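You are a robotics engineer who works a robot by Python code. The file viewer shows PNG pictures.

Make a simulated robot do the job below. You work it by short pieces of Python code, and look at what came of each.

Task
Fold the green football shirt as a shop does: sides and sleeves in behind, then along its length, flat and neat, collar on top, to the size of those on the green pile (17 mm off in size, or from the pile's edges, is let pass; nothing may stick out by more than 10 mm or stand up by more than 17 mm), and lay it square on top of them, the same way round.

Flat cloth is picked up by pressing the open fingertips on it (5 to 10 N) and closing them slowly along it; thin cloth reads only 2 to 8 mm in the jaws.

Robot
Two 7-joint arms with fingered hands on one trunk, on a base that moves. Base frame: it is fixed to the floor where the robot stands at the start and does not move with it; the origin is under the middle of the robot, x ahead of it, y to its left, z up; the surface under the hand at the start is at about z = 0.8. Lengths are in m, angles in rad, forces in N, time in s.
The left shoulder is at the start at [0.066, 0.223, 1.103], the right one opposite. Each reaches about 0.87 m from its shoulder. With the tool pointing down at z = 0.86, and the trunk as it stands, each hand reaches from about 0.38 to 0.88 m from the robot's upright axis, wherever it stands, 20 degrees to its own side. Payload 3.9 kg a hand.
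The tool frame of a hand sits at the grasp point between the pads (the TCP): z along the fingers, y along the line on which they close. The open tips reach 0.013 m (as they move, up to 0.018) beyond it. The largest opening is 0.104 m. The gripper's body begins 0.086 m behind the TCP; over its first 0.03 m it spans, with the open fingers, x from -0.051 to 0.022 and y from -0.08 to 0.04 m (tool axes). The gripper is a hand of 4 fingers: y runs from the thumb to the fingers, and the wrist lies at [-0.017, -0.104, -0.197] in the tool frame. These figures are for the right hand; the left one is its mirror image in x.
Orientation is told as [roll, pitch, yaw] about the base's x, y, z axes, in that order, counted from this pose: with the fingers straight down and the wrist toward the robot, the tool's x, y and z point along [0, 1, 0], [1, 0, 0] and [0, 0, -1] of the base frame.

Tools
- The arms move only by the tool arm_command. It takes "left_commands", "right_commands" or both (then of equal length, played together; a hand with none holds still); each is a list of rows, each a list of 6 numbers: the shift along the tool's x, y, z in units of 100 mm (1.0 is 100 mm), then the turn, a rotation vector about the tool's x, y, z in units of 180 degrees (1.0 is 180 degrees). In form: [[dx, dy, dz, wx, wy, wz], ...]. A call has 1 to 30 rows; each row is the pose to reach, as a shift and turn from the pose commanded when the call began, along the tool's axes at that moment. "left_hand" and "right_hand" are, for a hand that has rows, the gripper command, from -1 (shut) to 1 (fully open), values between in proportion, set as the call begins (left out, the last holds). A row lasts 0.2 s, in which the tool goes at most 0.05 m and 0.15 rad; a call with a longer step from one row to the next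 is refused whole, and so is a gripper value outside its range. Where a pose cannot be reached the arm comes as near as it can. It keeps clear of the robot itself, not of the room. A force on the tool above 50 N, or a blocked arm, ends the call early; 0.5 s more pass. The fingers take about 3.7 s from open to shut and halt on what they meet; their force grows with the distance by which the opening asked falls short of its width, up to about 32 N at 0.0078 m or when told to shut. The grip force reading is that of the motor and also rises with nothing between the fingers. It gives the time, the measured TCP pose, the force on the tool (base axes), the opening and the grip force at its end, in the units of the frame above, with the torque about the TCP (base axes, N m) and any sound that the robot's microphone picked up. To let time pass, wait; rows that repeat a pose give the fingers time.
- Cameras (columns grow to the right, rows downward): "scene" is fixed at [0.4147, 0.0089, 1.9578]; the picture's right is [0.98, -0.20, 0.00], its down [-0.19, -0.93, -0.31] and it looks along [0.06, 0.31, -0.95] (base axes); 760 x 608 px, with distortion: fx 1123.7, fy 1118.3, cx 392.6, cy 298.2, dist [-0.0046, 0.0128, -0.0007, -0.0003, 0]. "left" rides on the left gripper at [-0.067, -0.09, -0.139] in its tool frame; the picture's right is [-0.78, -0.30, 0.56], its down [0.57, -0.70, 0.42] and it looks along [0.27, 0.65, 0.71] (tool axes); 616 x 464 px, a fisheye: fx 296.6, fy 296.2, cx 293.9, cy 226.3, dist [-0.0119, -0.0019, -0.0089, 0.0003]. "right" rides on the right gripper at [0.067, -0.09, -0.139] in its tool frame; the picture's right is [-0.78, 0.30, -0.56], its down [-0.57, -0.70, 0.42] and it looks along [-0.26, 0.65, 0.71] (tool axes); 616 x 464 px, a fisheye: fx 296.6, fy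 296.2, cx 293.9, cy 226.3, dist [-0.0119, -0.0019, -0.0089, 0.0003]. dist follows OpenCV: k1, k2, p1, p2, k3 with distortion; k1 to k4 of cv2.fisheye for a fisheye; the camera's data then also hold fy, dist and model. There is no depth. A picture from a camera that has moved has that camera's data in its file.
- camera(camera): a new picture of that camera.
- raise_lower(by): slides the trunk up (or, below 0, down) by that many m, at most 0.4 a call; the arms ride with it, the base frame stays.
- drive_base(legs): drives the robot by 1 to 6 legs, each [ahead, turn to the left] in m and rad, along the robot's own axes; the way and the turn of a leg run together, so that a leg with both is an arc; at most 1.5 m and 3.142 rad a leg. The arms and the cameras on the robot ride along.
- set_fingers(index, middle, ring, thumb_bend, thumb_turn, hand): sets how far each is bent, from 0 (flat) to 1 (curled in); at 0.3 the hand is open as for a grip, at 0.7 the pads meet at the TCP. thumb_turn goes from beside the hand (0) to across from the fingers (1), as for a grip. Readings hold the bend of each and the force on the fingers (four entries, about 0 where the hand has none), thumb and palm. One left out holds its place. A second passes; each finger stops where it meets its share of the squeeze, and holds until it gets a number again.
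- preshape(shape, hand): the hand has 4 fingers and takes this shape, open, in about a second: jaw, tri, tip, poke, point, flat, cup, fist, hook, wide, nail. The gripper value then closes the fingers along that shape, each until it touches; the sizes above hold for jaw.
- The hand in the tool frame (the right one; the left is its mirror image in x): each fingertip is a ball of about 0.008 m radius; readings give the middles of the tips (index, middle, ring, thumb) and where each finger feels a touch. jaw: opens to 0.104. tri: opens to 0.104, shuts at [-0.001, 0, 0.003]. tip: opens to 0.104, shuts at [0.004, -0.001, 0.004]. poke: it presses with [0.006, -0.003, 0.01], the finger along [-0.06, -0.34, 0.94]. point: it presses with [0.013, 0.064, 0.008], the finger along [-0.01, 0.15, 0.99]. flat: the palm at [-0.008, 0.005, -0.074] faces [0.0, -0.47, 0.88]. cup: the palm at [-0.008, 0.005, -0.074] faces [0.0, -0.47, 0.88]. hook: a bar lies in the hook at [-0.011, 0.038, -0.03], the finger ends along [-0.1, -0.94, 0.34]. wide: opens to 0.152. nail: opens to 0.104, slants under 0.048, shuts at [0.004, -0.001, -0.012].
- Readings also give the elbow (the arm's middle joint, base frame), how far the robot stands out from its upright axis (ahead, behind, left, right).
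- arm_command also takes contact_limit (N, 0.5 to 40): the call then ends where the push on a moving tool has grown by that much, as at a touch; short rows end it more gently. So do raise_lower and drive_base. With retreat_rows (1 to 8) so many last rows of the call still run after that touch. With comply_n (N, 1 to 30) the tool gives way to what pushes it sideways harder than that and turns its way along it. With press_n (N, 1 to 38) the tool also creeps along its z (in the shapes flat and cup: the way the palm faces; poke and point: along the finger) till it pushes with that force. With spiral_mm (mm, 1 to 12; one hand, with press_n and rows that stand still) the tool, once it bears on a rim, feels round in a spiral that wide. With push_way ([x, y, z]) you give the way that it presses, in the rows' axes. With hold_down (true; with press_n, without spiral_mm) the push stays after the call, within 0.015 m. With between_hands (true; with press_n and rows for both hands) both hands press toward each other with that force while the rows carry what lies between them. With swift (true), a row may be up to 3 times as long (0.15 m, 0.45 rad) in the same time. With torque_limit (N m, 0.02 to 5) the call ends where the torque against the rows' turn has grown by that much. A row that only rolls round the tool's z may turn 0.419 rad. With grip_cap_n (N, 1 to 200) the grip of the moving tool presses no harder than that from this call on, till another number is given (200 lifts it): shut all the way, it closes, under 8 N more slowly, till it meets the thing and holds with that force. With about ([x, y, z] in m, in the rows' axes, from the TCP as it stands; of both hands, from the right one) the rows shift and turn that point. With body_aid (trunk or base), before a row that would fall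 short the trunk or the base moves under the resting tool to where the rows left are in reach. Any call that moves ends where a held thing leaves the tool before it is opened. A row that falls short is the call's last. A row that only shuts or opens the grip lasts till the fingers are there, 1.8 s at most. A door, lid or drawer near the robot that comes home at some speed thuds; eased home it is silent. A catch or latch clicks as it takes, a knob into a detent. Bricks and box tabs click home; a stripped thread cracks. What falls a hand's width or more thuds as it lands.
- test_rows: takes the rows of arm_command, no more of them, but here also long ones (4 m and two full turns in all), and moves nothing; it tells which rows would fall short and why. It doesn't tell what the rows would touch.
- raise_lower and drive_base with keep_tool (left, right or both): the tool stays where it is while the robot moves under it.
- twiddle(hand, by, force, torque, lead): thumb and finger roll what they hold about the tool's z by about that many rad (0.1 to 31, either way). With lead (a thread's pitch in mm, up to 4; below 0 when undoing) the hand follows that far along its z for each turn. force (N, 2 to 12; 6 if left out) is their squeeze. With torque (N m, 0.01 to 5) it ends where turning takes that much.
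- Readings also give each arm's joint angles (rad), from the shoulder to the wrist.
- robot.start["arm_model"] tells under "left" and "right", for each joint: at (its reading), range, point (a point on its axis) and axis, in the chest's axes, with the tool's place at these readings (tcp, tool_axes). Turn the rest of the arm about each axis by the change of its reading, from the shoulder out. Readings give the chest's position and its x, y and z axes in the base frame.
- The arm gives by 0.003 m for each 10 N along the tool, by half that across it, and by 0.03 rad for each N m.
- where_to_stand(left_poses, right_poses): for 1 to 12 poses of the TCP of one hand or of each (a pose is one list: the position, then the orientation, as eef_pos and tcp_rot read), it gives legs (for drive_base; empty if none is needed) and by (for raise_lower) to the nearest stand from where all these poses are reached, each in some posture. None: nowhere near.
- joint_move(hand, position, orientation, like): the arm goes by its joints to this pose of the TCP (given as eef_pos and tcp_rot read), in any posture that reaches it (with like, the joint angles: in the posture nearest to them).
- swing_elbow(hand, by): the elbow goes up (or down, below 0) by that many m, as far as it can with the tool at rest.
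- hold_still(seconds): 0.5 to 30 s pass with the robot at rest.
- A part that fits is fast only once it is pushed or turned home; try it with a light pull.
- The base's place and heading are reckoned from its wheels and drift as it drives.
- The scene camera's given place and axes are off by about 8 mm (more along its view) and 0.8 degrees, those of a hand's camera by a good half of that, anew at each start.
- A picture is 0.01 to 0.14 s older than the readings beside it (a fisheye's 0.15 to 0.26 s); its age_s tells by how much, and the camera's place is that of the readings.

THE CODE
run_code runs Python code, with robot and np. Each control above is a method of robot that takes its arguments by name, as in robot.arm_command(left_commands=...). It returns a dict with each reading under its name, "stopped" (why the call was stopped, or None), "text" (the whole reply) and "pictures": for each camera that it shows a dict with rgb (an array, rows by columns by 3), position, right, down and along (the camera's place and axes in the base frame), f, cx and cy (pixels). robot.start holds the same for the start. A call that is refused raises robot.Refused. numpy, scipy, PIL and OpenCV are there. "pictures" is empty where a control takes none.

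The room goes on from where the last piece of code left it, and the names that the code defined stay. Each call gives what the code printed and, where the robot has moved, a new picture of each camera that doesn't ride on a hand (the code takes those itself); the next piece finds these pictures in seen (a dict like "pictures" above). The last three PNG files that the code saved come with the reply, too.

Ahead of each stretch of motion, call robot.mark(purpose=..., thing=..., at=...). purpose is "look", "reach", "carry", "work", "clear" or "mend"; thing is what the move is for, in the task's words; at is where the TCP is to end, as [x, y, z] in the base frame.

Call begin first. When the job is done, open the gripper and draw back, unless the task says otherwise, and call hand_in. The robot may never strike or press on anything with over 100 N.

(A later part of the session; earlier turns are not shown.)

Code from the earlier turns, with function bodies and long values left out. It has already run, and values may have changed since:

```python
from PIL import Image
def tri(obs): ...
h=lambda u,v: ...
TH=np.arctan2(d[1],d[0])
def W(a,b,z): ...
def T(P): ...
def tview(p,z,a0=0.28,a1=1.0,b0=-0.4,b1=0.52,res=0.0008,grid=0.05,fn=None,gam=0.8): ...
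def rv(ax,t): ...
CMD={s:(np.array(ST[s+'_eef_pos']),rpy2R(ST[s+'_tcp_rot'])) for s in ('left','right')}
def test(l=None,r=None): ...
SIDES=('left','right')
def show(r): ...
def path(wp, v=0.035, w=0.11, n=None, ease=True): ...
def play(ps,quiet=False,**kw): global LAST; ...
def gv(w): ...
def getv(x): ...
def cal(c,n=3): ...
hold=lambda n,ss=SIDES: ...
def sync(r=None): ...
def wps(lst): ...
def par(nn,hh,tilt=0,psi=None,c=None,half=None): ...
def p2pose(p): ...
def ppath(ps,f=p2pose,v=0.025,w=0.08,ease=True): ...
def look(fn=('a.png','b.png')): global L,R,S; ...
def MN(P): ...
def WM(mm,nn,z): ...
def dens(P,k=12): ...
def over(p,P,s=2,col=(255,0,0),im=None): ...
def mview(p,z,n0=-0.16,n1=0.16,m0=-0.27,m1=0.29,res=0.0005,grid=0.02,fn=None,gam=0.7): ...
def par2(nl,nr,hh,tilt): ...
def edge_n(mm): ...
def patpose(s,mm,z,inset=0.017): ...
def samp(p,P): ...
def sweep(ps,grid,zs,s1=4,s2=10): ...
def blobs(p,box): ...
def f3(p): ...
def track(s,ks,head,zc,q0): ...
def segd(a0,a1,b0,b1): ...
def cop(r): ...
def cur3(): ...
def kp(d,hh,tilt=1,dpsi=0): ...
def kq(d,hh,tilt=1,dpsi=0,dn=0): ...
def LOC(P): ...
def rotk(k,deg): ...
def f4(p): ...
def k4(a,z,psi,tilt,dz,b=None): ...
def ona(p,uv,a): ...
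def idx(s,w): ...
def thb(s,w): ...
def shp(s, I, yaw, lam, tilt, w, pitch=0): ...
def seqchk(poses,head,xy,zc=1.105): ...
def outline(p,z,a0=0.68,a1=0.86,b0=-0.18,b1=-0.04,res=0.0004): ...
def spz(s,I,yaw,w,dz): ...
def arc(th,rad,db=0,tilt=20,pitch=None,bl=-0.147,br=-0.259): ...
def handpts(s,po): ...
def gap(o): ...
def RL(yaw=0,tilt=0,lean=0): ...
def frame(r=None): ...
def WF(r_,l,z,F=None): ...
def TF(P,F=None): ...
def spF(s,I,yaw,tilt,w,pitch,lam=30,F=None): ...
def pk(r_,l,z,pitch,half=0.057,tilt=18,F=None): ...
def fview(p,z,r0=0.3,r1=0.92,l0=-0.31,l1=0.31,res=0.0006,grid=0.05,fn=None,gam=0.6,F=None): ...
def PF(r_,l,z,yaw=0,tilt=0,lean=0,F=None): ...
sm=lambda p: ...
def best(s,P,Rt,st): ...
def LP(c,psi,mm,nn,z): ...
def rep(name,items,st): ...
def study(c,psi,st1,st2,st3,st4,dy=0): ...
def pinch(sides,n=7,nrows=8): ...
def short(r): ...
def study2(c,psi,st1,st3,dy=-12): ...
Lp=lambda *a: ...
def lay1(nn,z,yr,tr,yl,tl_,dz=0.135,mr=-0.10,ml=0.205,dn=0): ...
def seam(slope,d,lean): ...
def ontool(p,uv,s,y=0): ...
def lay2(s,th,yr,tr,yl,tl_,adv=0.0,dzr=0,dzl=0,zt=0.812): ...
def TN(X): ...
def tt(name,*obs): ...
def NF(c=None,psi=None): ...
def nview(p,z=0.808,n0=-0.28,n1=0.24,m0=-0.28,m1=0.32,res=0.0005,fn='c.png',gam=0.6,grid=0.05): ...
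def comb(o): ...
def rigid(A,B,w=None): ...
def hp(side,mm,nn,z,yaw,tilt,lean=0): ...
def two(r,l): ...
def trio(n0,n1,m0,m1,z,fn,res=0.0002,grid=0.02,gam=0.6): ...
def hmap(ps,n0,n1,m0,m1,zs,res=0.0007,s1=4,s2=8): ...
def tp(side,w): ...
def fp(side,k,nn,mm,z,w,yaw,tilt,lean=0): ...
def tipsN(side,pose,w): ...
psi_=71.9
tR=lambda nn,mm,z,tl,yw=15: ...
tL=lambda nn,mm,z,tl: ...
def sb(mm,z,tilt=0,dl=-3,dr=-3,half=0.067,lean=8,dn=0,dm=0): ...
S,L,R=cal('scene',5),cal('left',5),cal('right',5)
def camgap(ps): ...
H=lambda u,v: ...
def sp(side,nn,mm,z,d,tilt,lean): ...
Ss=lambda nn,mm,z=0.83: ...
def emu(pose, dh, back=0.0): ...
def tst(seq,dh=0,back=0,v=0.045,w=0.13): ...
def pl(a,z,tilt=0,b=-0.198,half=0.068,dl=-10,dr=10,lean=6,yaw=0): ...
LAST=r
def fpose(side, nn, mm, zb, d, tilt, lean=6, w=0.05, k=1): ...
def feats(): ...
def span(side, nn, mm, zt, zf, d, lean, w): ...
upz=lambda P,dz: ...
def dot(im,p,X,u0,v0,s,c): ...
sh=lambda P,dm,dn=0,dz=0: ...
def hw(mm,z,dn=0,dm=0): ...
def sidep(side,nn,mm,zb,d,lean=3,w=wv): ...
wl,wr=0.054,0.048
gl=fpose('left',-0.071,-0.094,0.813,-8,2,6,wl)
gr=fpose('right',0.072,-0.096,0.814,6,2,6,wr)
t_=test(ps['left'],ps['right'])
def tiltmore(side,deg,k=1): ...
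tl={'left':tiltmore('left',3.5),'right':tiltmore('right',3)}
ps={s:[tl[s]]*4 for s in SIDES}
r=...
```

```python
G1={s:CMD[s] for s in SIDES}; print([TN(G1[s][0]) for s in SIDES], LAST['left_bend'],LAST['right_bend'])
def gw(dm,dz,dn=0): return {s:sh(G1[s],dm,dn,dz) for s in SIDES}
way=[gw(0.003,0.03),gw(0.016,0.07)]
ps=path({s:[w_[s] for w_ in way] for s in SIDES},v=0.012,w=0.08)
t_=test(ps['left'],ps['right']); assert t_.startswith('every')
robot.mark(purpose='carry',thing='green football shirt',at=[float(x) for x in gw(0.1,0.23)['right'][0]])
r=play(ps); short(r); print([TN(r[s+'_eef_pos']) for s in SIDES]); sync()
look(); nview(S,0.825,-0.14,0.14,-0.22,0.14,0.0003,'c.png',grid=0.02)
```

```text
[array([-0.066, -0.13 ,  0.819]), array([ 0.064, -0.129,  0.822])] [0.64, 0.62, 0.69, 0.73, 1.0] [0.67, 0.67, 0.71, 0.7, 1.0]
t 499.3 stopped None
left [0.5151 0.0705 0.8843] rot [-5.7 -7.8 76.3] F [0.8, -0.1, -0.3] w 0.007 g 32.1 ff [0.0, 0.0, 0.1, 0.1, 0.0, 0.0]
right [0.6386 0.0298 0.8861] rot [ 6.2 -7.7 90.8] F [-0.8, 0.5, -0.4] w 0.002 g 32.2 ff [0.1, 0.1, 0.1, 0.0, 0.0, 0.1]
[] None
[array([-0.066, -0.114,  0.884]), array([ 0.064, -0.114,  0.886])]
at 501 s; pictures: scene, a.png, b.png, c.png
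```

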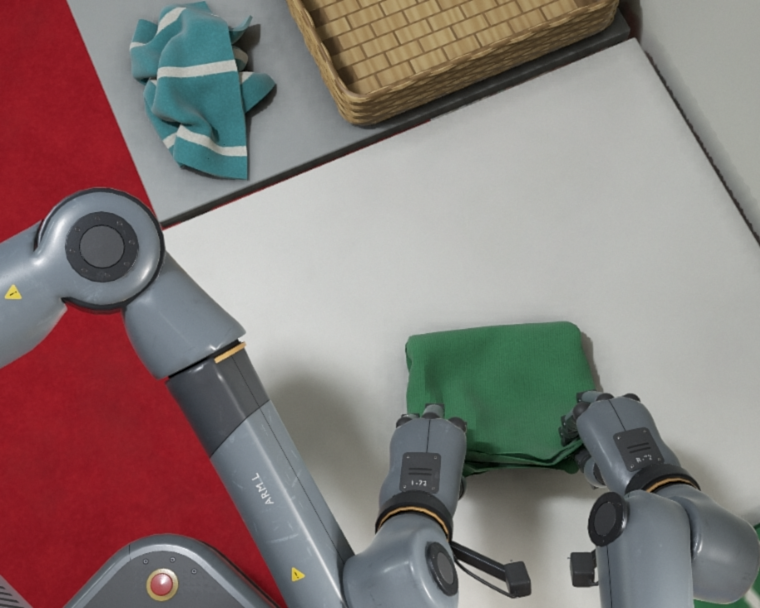

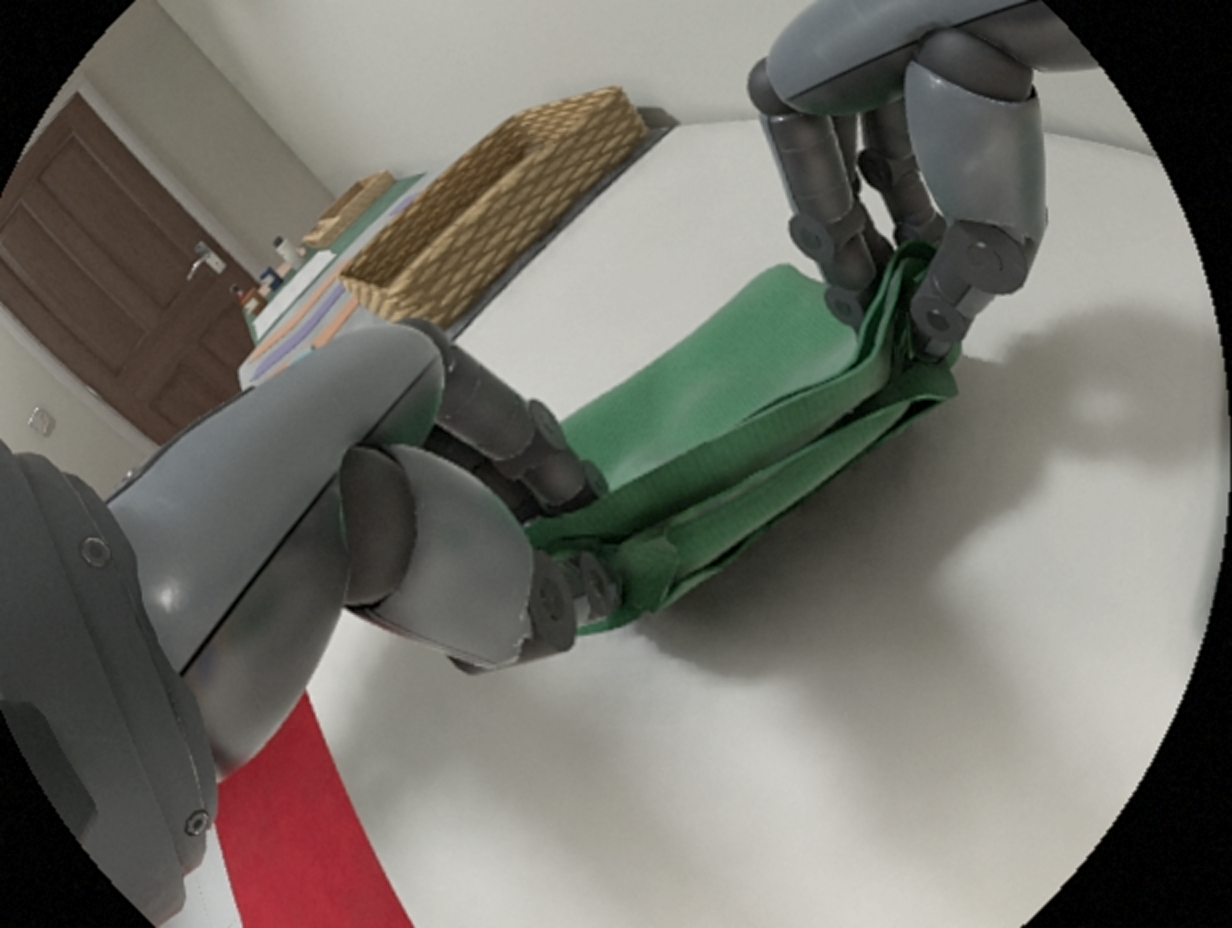

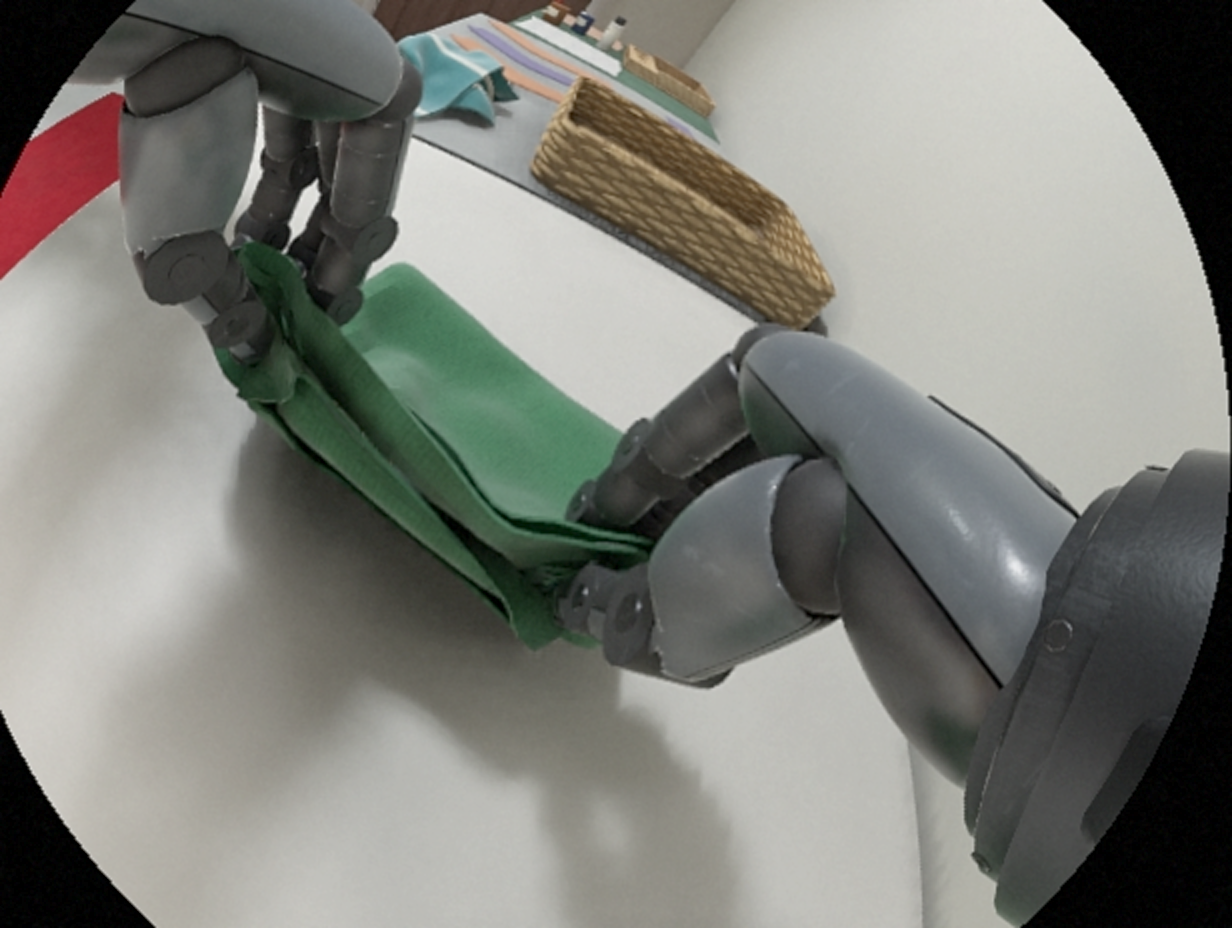

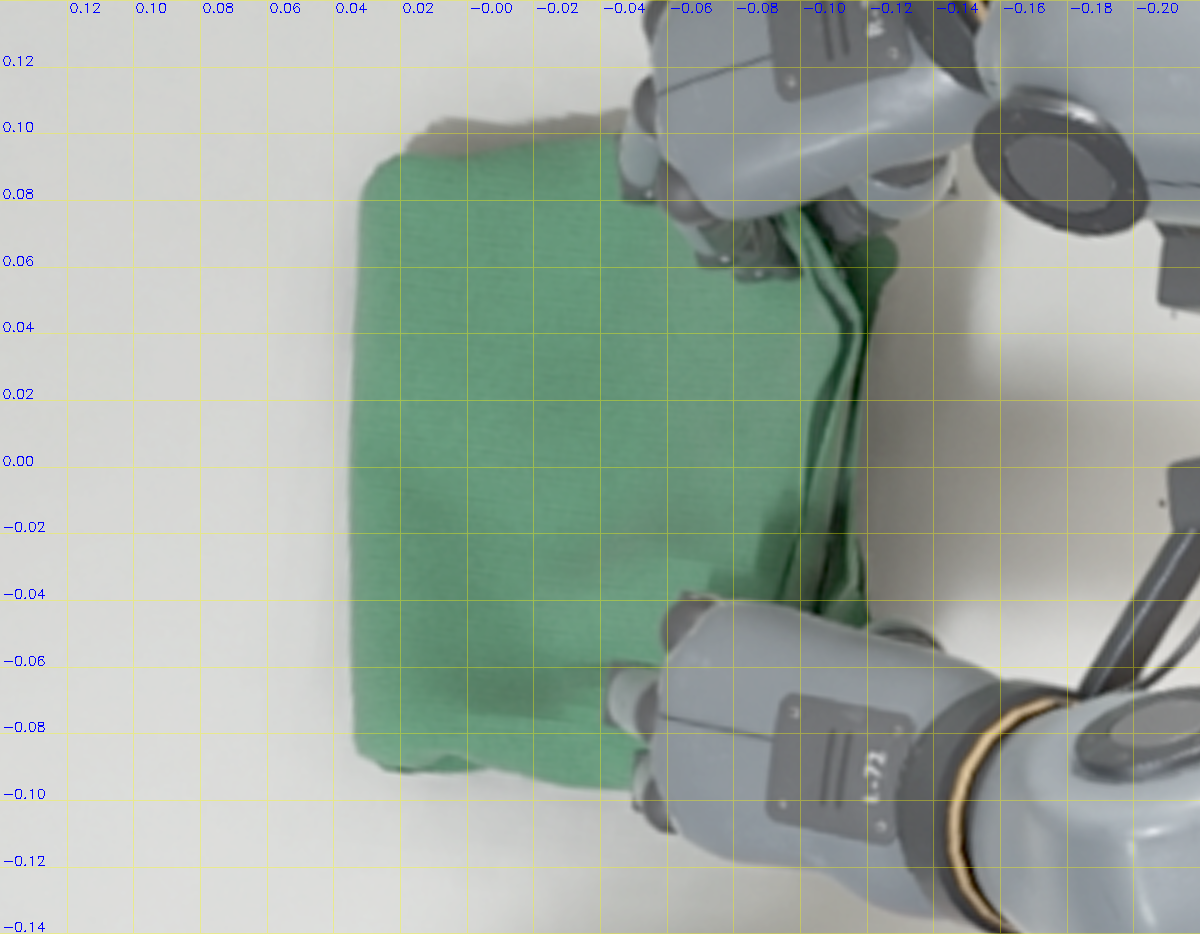

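```python
G2={s:CMD[s] for s in SIDES}; C2=(G2['left'][0]+G2['right'][0])/2
dzs={'left':-0.001,'right':0.001}
def pr(a,b,z,yaw,tilt=0):
    # the pair, rigidly: centre at table (a,b,z), strip axis at table yaw, extra tilt ahead
    Rz=rv([0,0,1],np.radians(yaw-psi_)); u=np.radians(yaw)+TH; lat=np.array([-np.sin(u),np.cos(u),0])
    Rt=rv(lat,-np.radians(tilt))@Rz
    return {s:(W(a,b,z)+Rt@(G2[s][0]-C2),Rt@G2[s][1]) for s in SIDES}
print(T(C2),{k:v for k,v in LAST.items() if 'stands' in k or 'ahead' in k or 'chest' in k})
DH=-36
def pre(a,b,z,yaw,tilt=0): return {s:emu(pr(a,b,z,yaw,tilt)[s],DH) for s in SIDES}
tc=T(C2); m_=np.array([np.cos(np.radians(psi_)),np.sin(np.radians(psi_))])
lift=[pr(*(tc[:2]+0.03*m_),0.94,psi_,-2),pr(*(tc[:2]+0.075*m_),1.0,psi_-3,-5),pre(0.585,-0.198,1.05,12,-8),pre(0.585,-0.198,1.055,0,-8)]
print([T((g['left'][0]+g['right'][0])/2).round(3) for g in lift])
print(tst(lift))
lay=[pre(0.60,-0.198,1.03,0,-8),pre(0.66,-0.198,1.0,0,-8),pre(0.72,-0.198,0.95,0,-6),pre(0.775,-0.198,0.872,0,-4),pre(0.80,-0.198,0.87,0,0)]
print(tst(lift+lay))
print(tst(lift+lay+[pre(0.85,-0.198,0.87,0,8)]))
```

```text
[0.57684728 0.05011862 0.8852    ] {'stands out': [0.62, 0.24, 0.29, 0.55], 'chest position': [0.0319, 0.0067, 1.1567], 'chest axes': [[0.8002, 0.5998, -0.0002], [-0.5998, 0.8002, 0.0003], [0.0004, -0.0001, 1.0]]}
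[array([0.586, 0.079, 0.94 ]), array([0.6  , 0.121, 1.   ]), array([0.595, 0.165, 1.05 ]), array([0.595, 0.165, 1.055])]
(8, ['every row is in reach'])
(15, ['every row is in reach'])
(16, ['every row is in reach'])
at 505 s; pictures: scene
```

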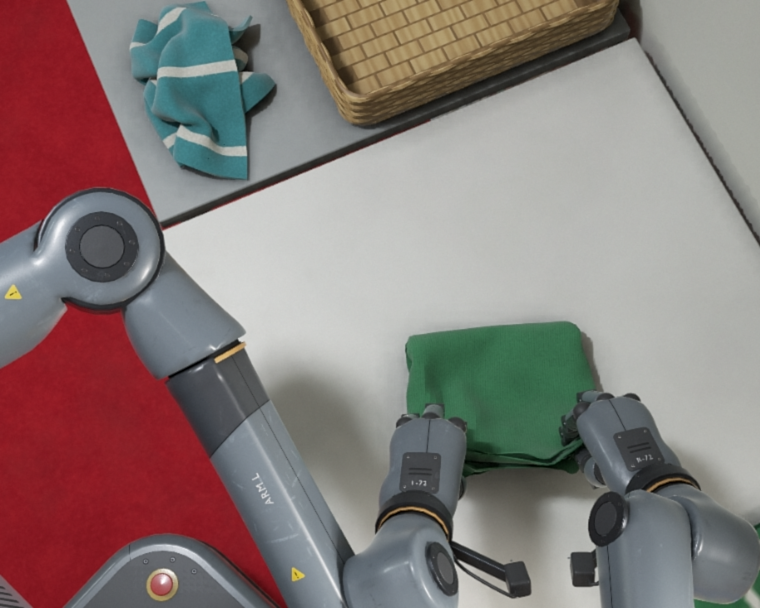

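```python
lift=[pr(*(tc[:2]+0.03*m_),0.94,psi_,-2),pr(*(tc[:2]+0.075*m_),1.0,psi_-2,-5),pre(0.585,-0.198,1.045,22,-8),pre(0.585,-0.198,1.055,0,-8)]
ps=path({s:[w_[s] for w_ in lift] for s in SIDES},v=0.02,w=0.07)
t_=test(ps['left'],ps['right']); print(len(ps['left']),t_[:30],min(camgap(ps)),[round(float(np.linalg.norm(l[0]-r_[0])),4) for l,r_ in zip(ps['left'],ps['right'])][::3]); assert t_.startswith('every')
robot.mark(purpose='carry',thing='green football shirt',at=[float(x) for x in pr(0.585,-0.198,1.055,0,-8)['right'][0]])
r=play(ps); short(r)
look()
```

```text
21 every row is in reach
left fin 0.052 [0.13, 0.1301, 0.1299, 0.1303, 0.1302, 0.128, 0.129]
t 509.4 stopped None
left [0.5562 0.2177 1.0535] rot [-6.9  0.1 40.6] F [0.7, -0.5, -0.5] w 0.0069 g 32.3 ff [0.0, 0.1, 0.0, 0.1, 0.1, 0.0]
right [0.6327 0.113  1.0556] rot [ 7.   0.5 55. ] F [-0.5, 1.0, -0.4] w 0.0018 g 32.4 ff [0.0, 0.1, 0.0, 0.0, 0.1, 0.0]
[] None
at 510 s; pictures: scene, a.png, b.png
```

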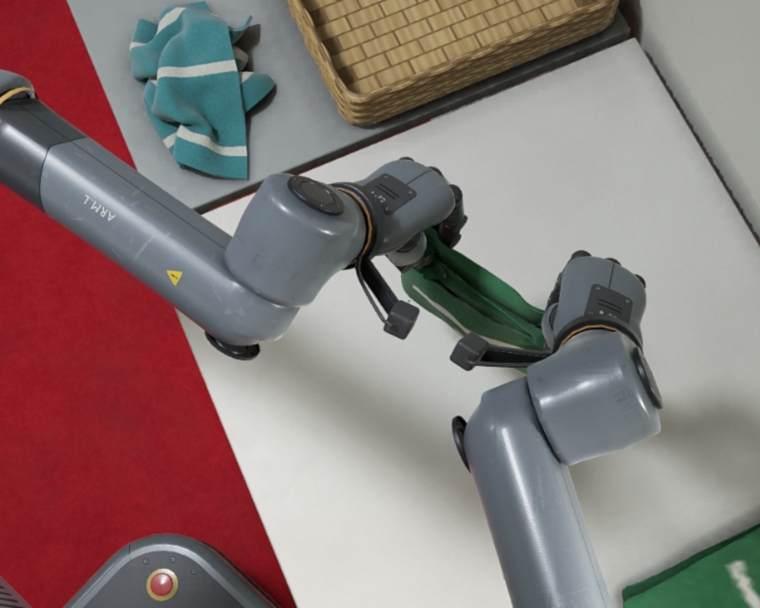

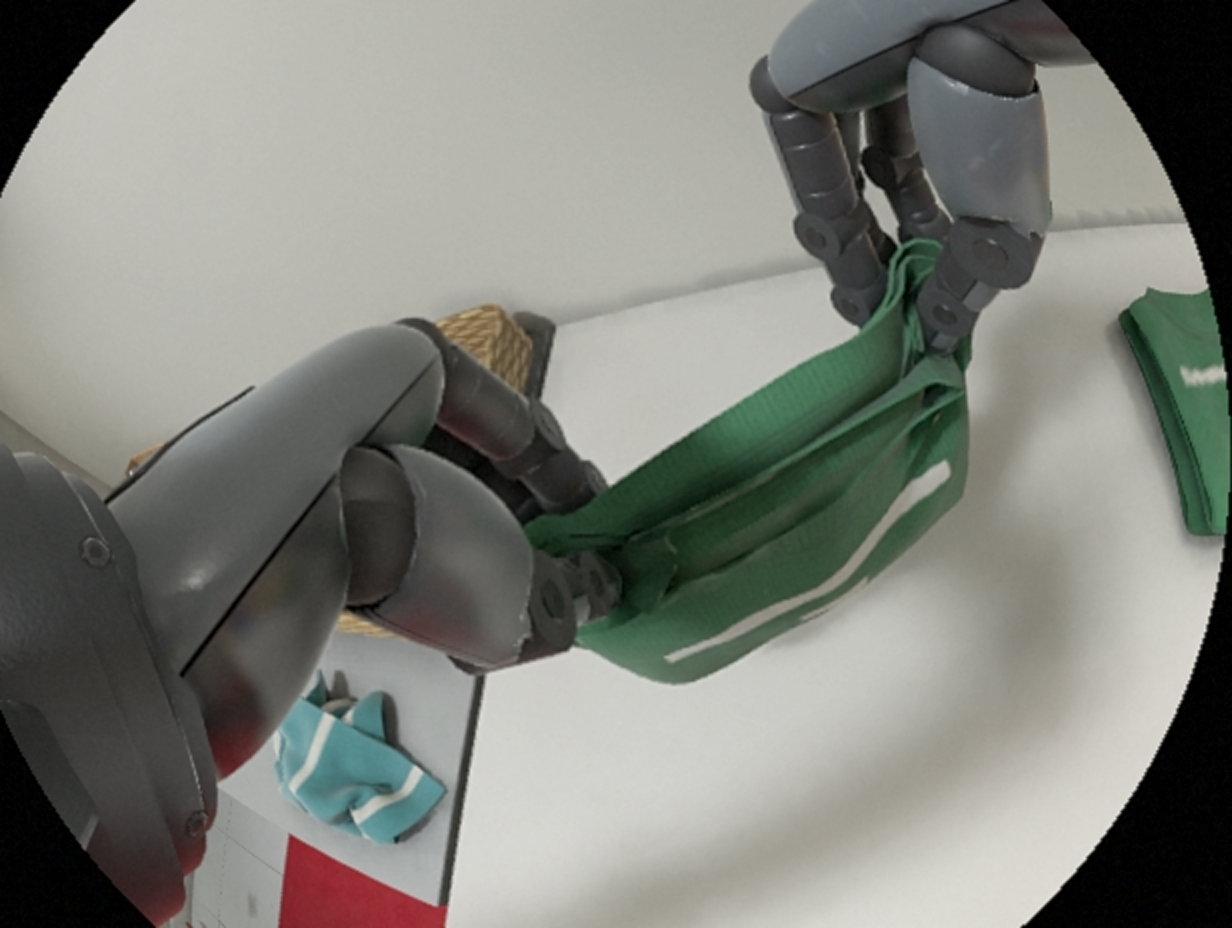

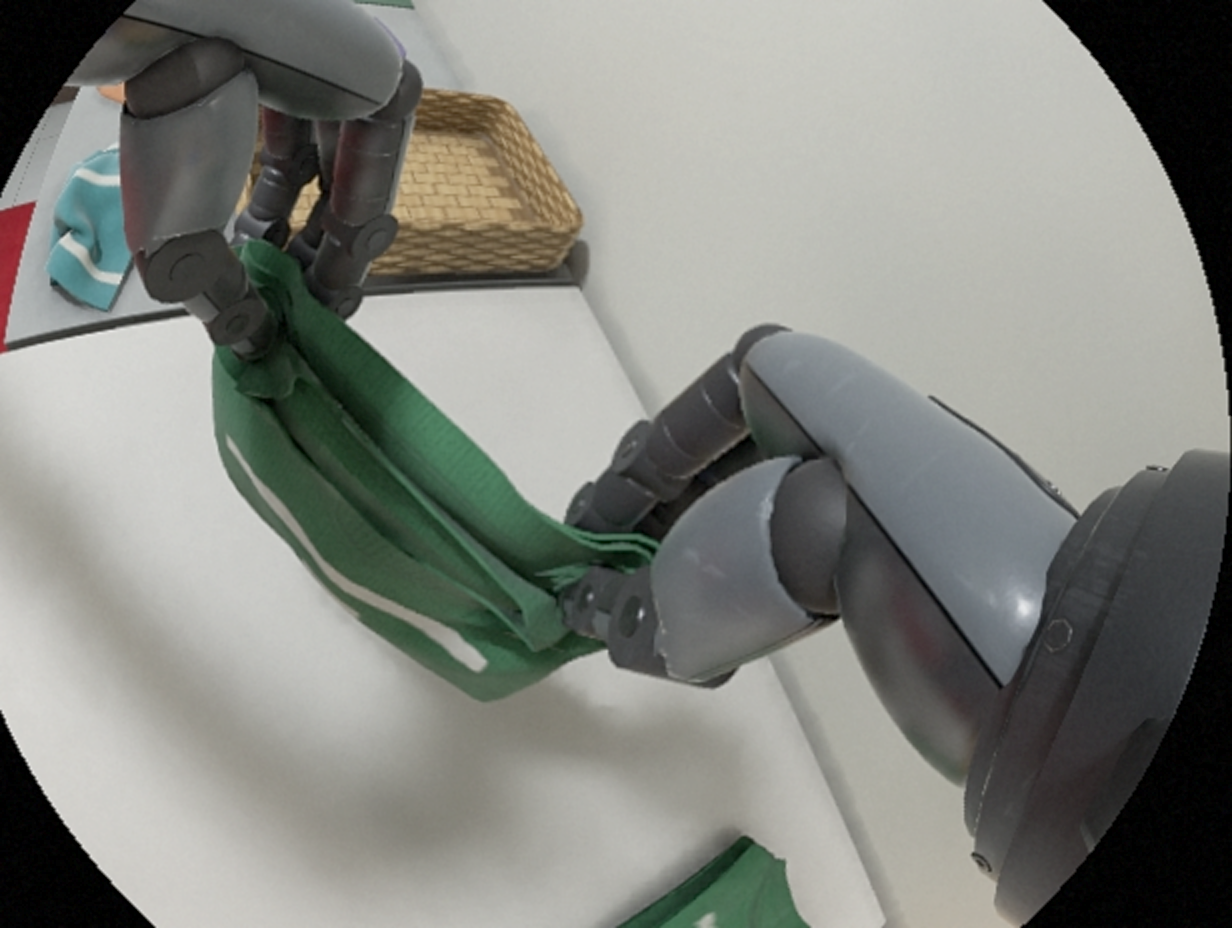

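```python
r=robot.drive_base(legs=[[0,np.radians(DH)]]); LAST=r; FR=frame(r); sync(); show(r); print(FR,T([FR[0],FR[1],0]),np.degrees(FR[2]-TH))
look()
```

```text
t 512.6 stopped None
left [ 0.5841 -0.1311  1.0534] rot [-6.9  0.1  4.6] F [0.5, -1.0, -0.5] w 0.0069 g 32.1 ff [0.1, 0.1, 0.0, 0.0, 0.0, 0.0]
right [ 0.585  -0.2603  1.0556] rot [ 6.9  0.4 18.8] F [0.1, 0.9, -0.3] w 0.0017 g 32.0 ff [0.0, 0.0, 0.0, 0.1, 0.0, 0.0]
(0.0318, 0.0098, 0.015) [0.03317078 0.00264187 0.        ] -11.714934737325617
at 514 s; pictures: scene, a.png, b.png
```

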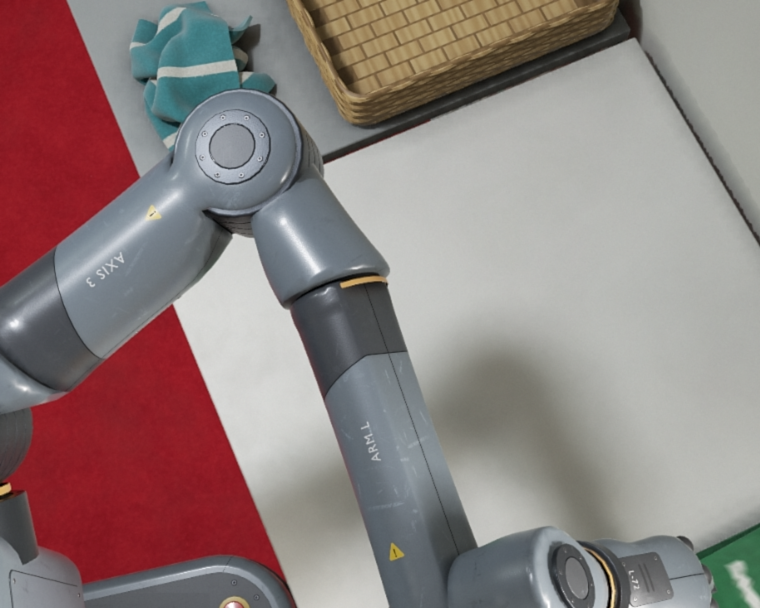

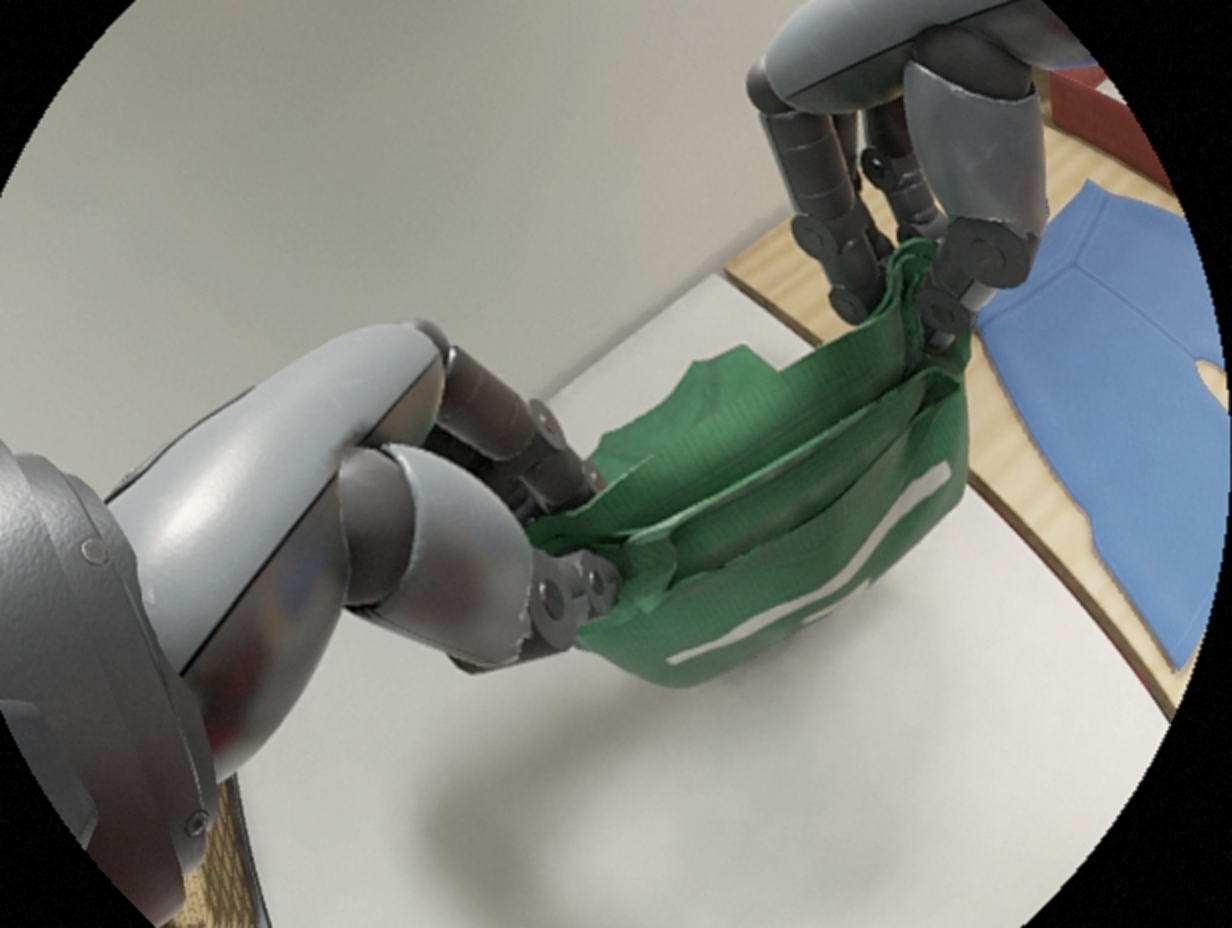

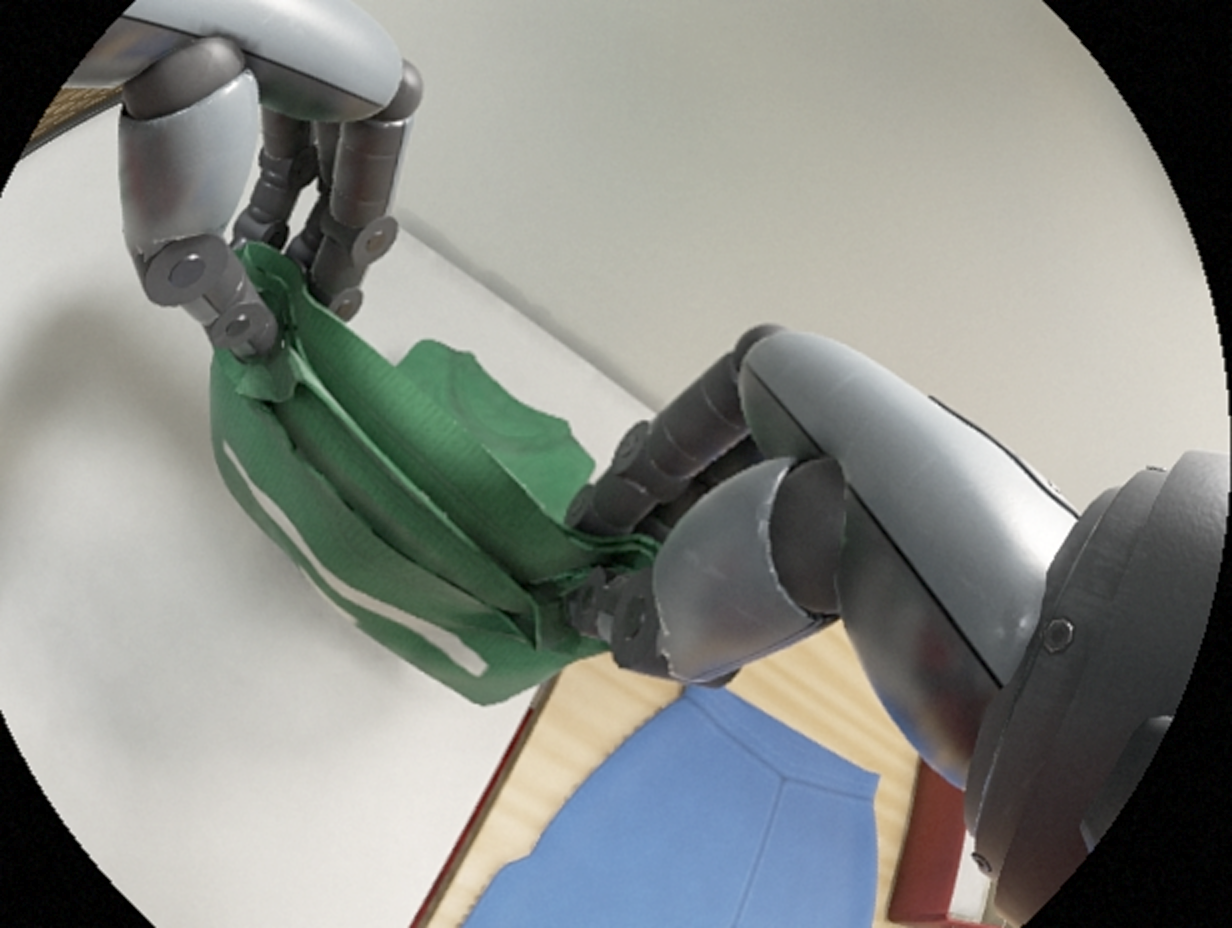

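```python
def duo(z,a0,a1,b0,b1,res,fn,grid=0.02,gam=0.6):
    Image.fromarray(np.hstack([np.asarray(tview(p,z,a0,a1,b0,b1,res,grid,None,gam)) for p in (L,R)])).save(fn)
duo(0.845,0.74,0.88,-0.31,-0.09,0.00025,'a.png')
duo(0.804,0.40,0.98,-0.40,-0.0,0.0006,'b.png',0.05)
def t3(name,*obs):
    X,e=tri([(p,np.array(uv,float)) for p,uv in obs]); print(name,T(X).round(4),np.round(e,4)); return X
t3('tipL',(L,h(602,435)),(R,h(470,353)));t3('tipR',(L,h(695,360)),(R,h(568,421)))
t3('stripe L',(L,h(668,659)),(R,h(226,441)));t3('stripe R',(L,h(947,463)),(R,h(486,667)))
```

```text
tipL [ 0.8272 -0.1425  0.8354] [0.0025 0.0025]
tipR [ 0.8273 -0.2428  0.8393] [0.0027 0.0027]
stripe L [ 0.5712 -0.1266  0.9961] [0.0015 0.0015]
stripe R [ 0.5665 -0.259   0.9847] [0.001 0.001]
at 514 s; pictures: a.png, b.png
```

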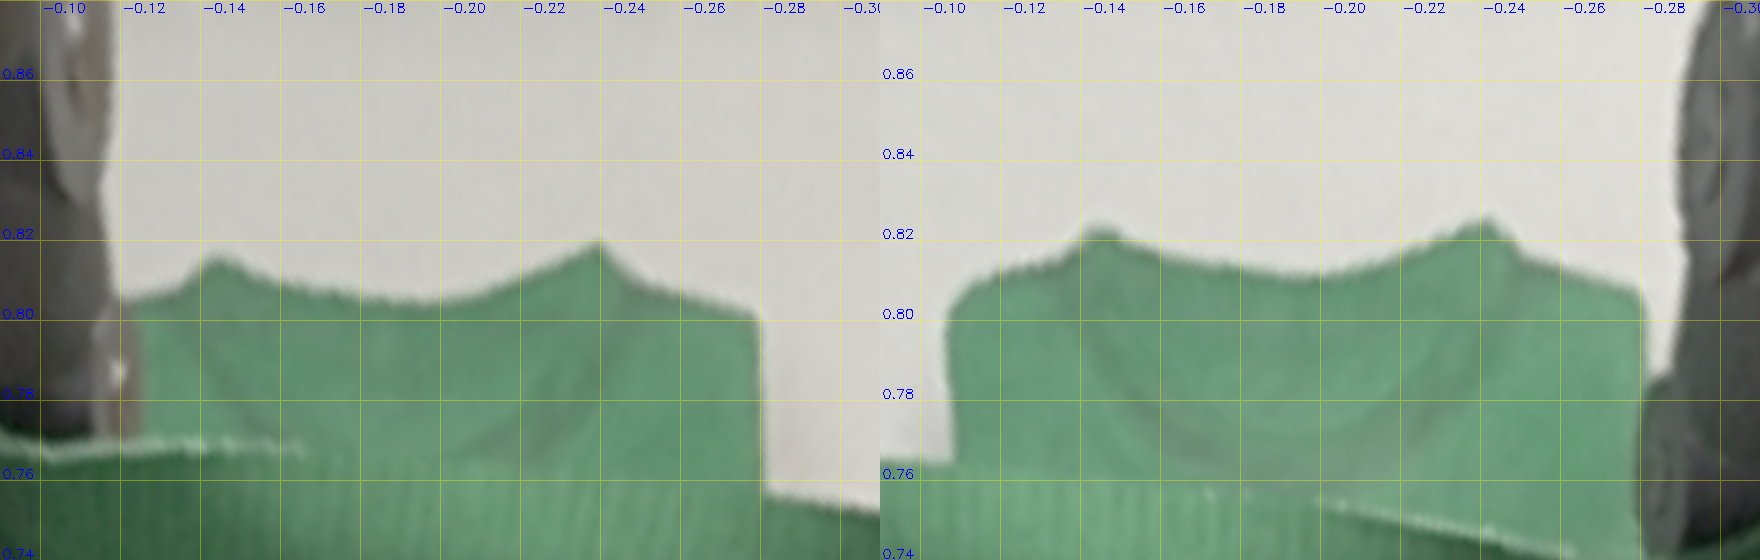

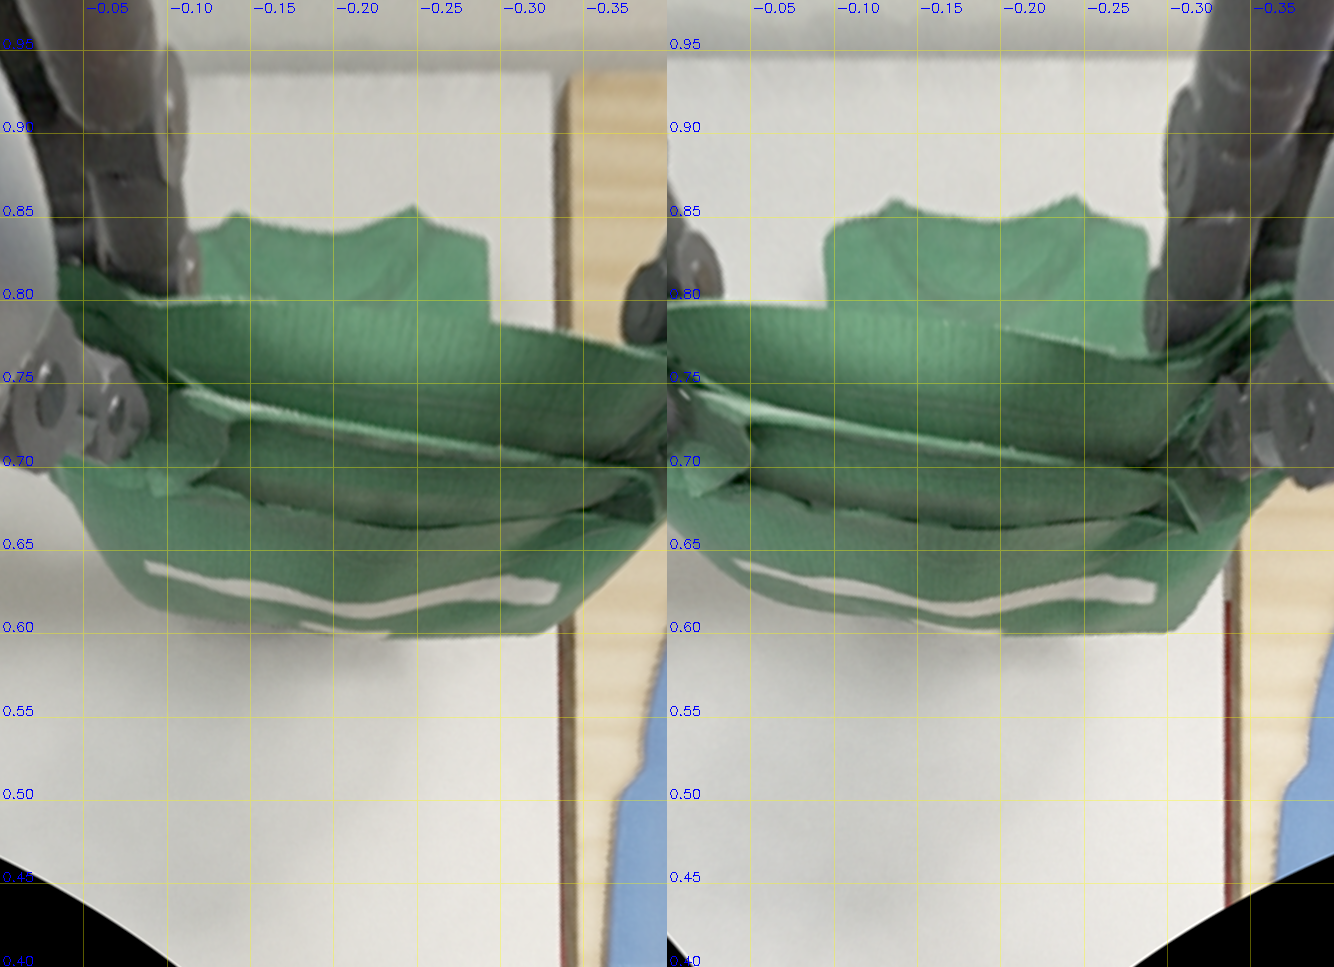

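```python
bb=-0.194
way=[pr(0.592,bb,1.03,0,-8),pr(0.612,bb,1.012,0,-8),pr(0.66,bb,0.995,0,-8),pr(0.70,bb,0.963,0,-8),pr(0.733,bb,0.922,0,-8)]
ps=path({s:[w_[s] for w_ in way] for s in SIDES},v=0.015,w=0.07)
t_=test(ps['left'],ps['right']); print(len(ps['left']),t_[:30],min(camgap(ps))); assert t_.startswith('every')
robot.mark(purpose='carry',thing='green football shirt',at=[float(x) for x in pr(0.773,bb,0.872,0,-6)['right'][0]])
r=play(ps); short(r)
look(); duo(0.845,0.56,0.80,-0.32,-0.07,0.0003,'c.png')
```

```text
18 every row is in reach
left fin 0.053
t 518.3 stopped None
left [ 0.7332 -0.1292  0.9212] rot [-7.   0.   4.6] F [0.5, -0.9, 0.0] w 0.0069 g 32.1 ff [0.1, 0.0, 0.0, 0.1, 0.0, 0.0]
right [ 0.7334 -0.2586  0.9236] rot [ 6.9  0.4 18.7] F [-0.1, 1.1, -0.2] w 0.0017 g 32.1 ff [0.0, 0.0, 0.0, 0.1, 0.1, 0.0]
[] None
at 520 s; pictures: scene, a.png, b.png, c.png
```

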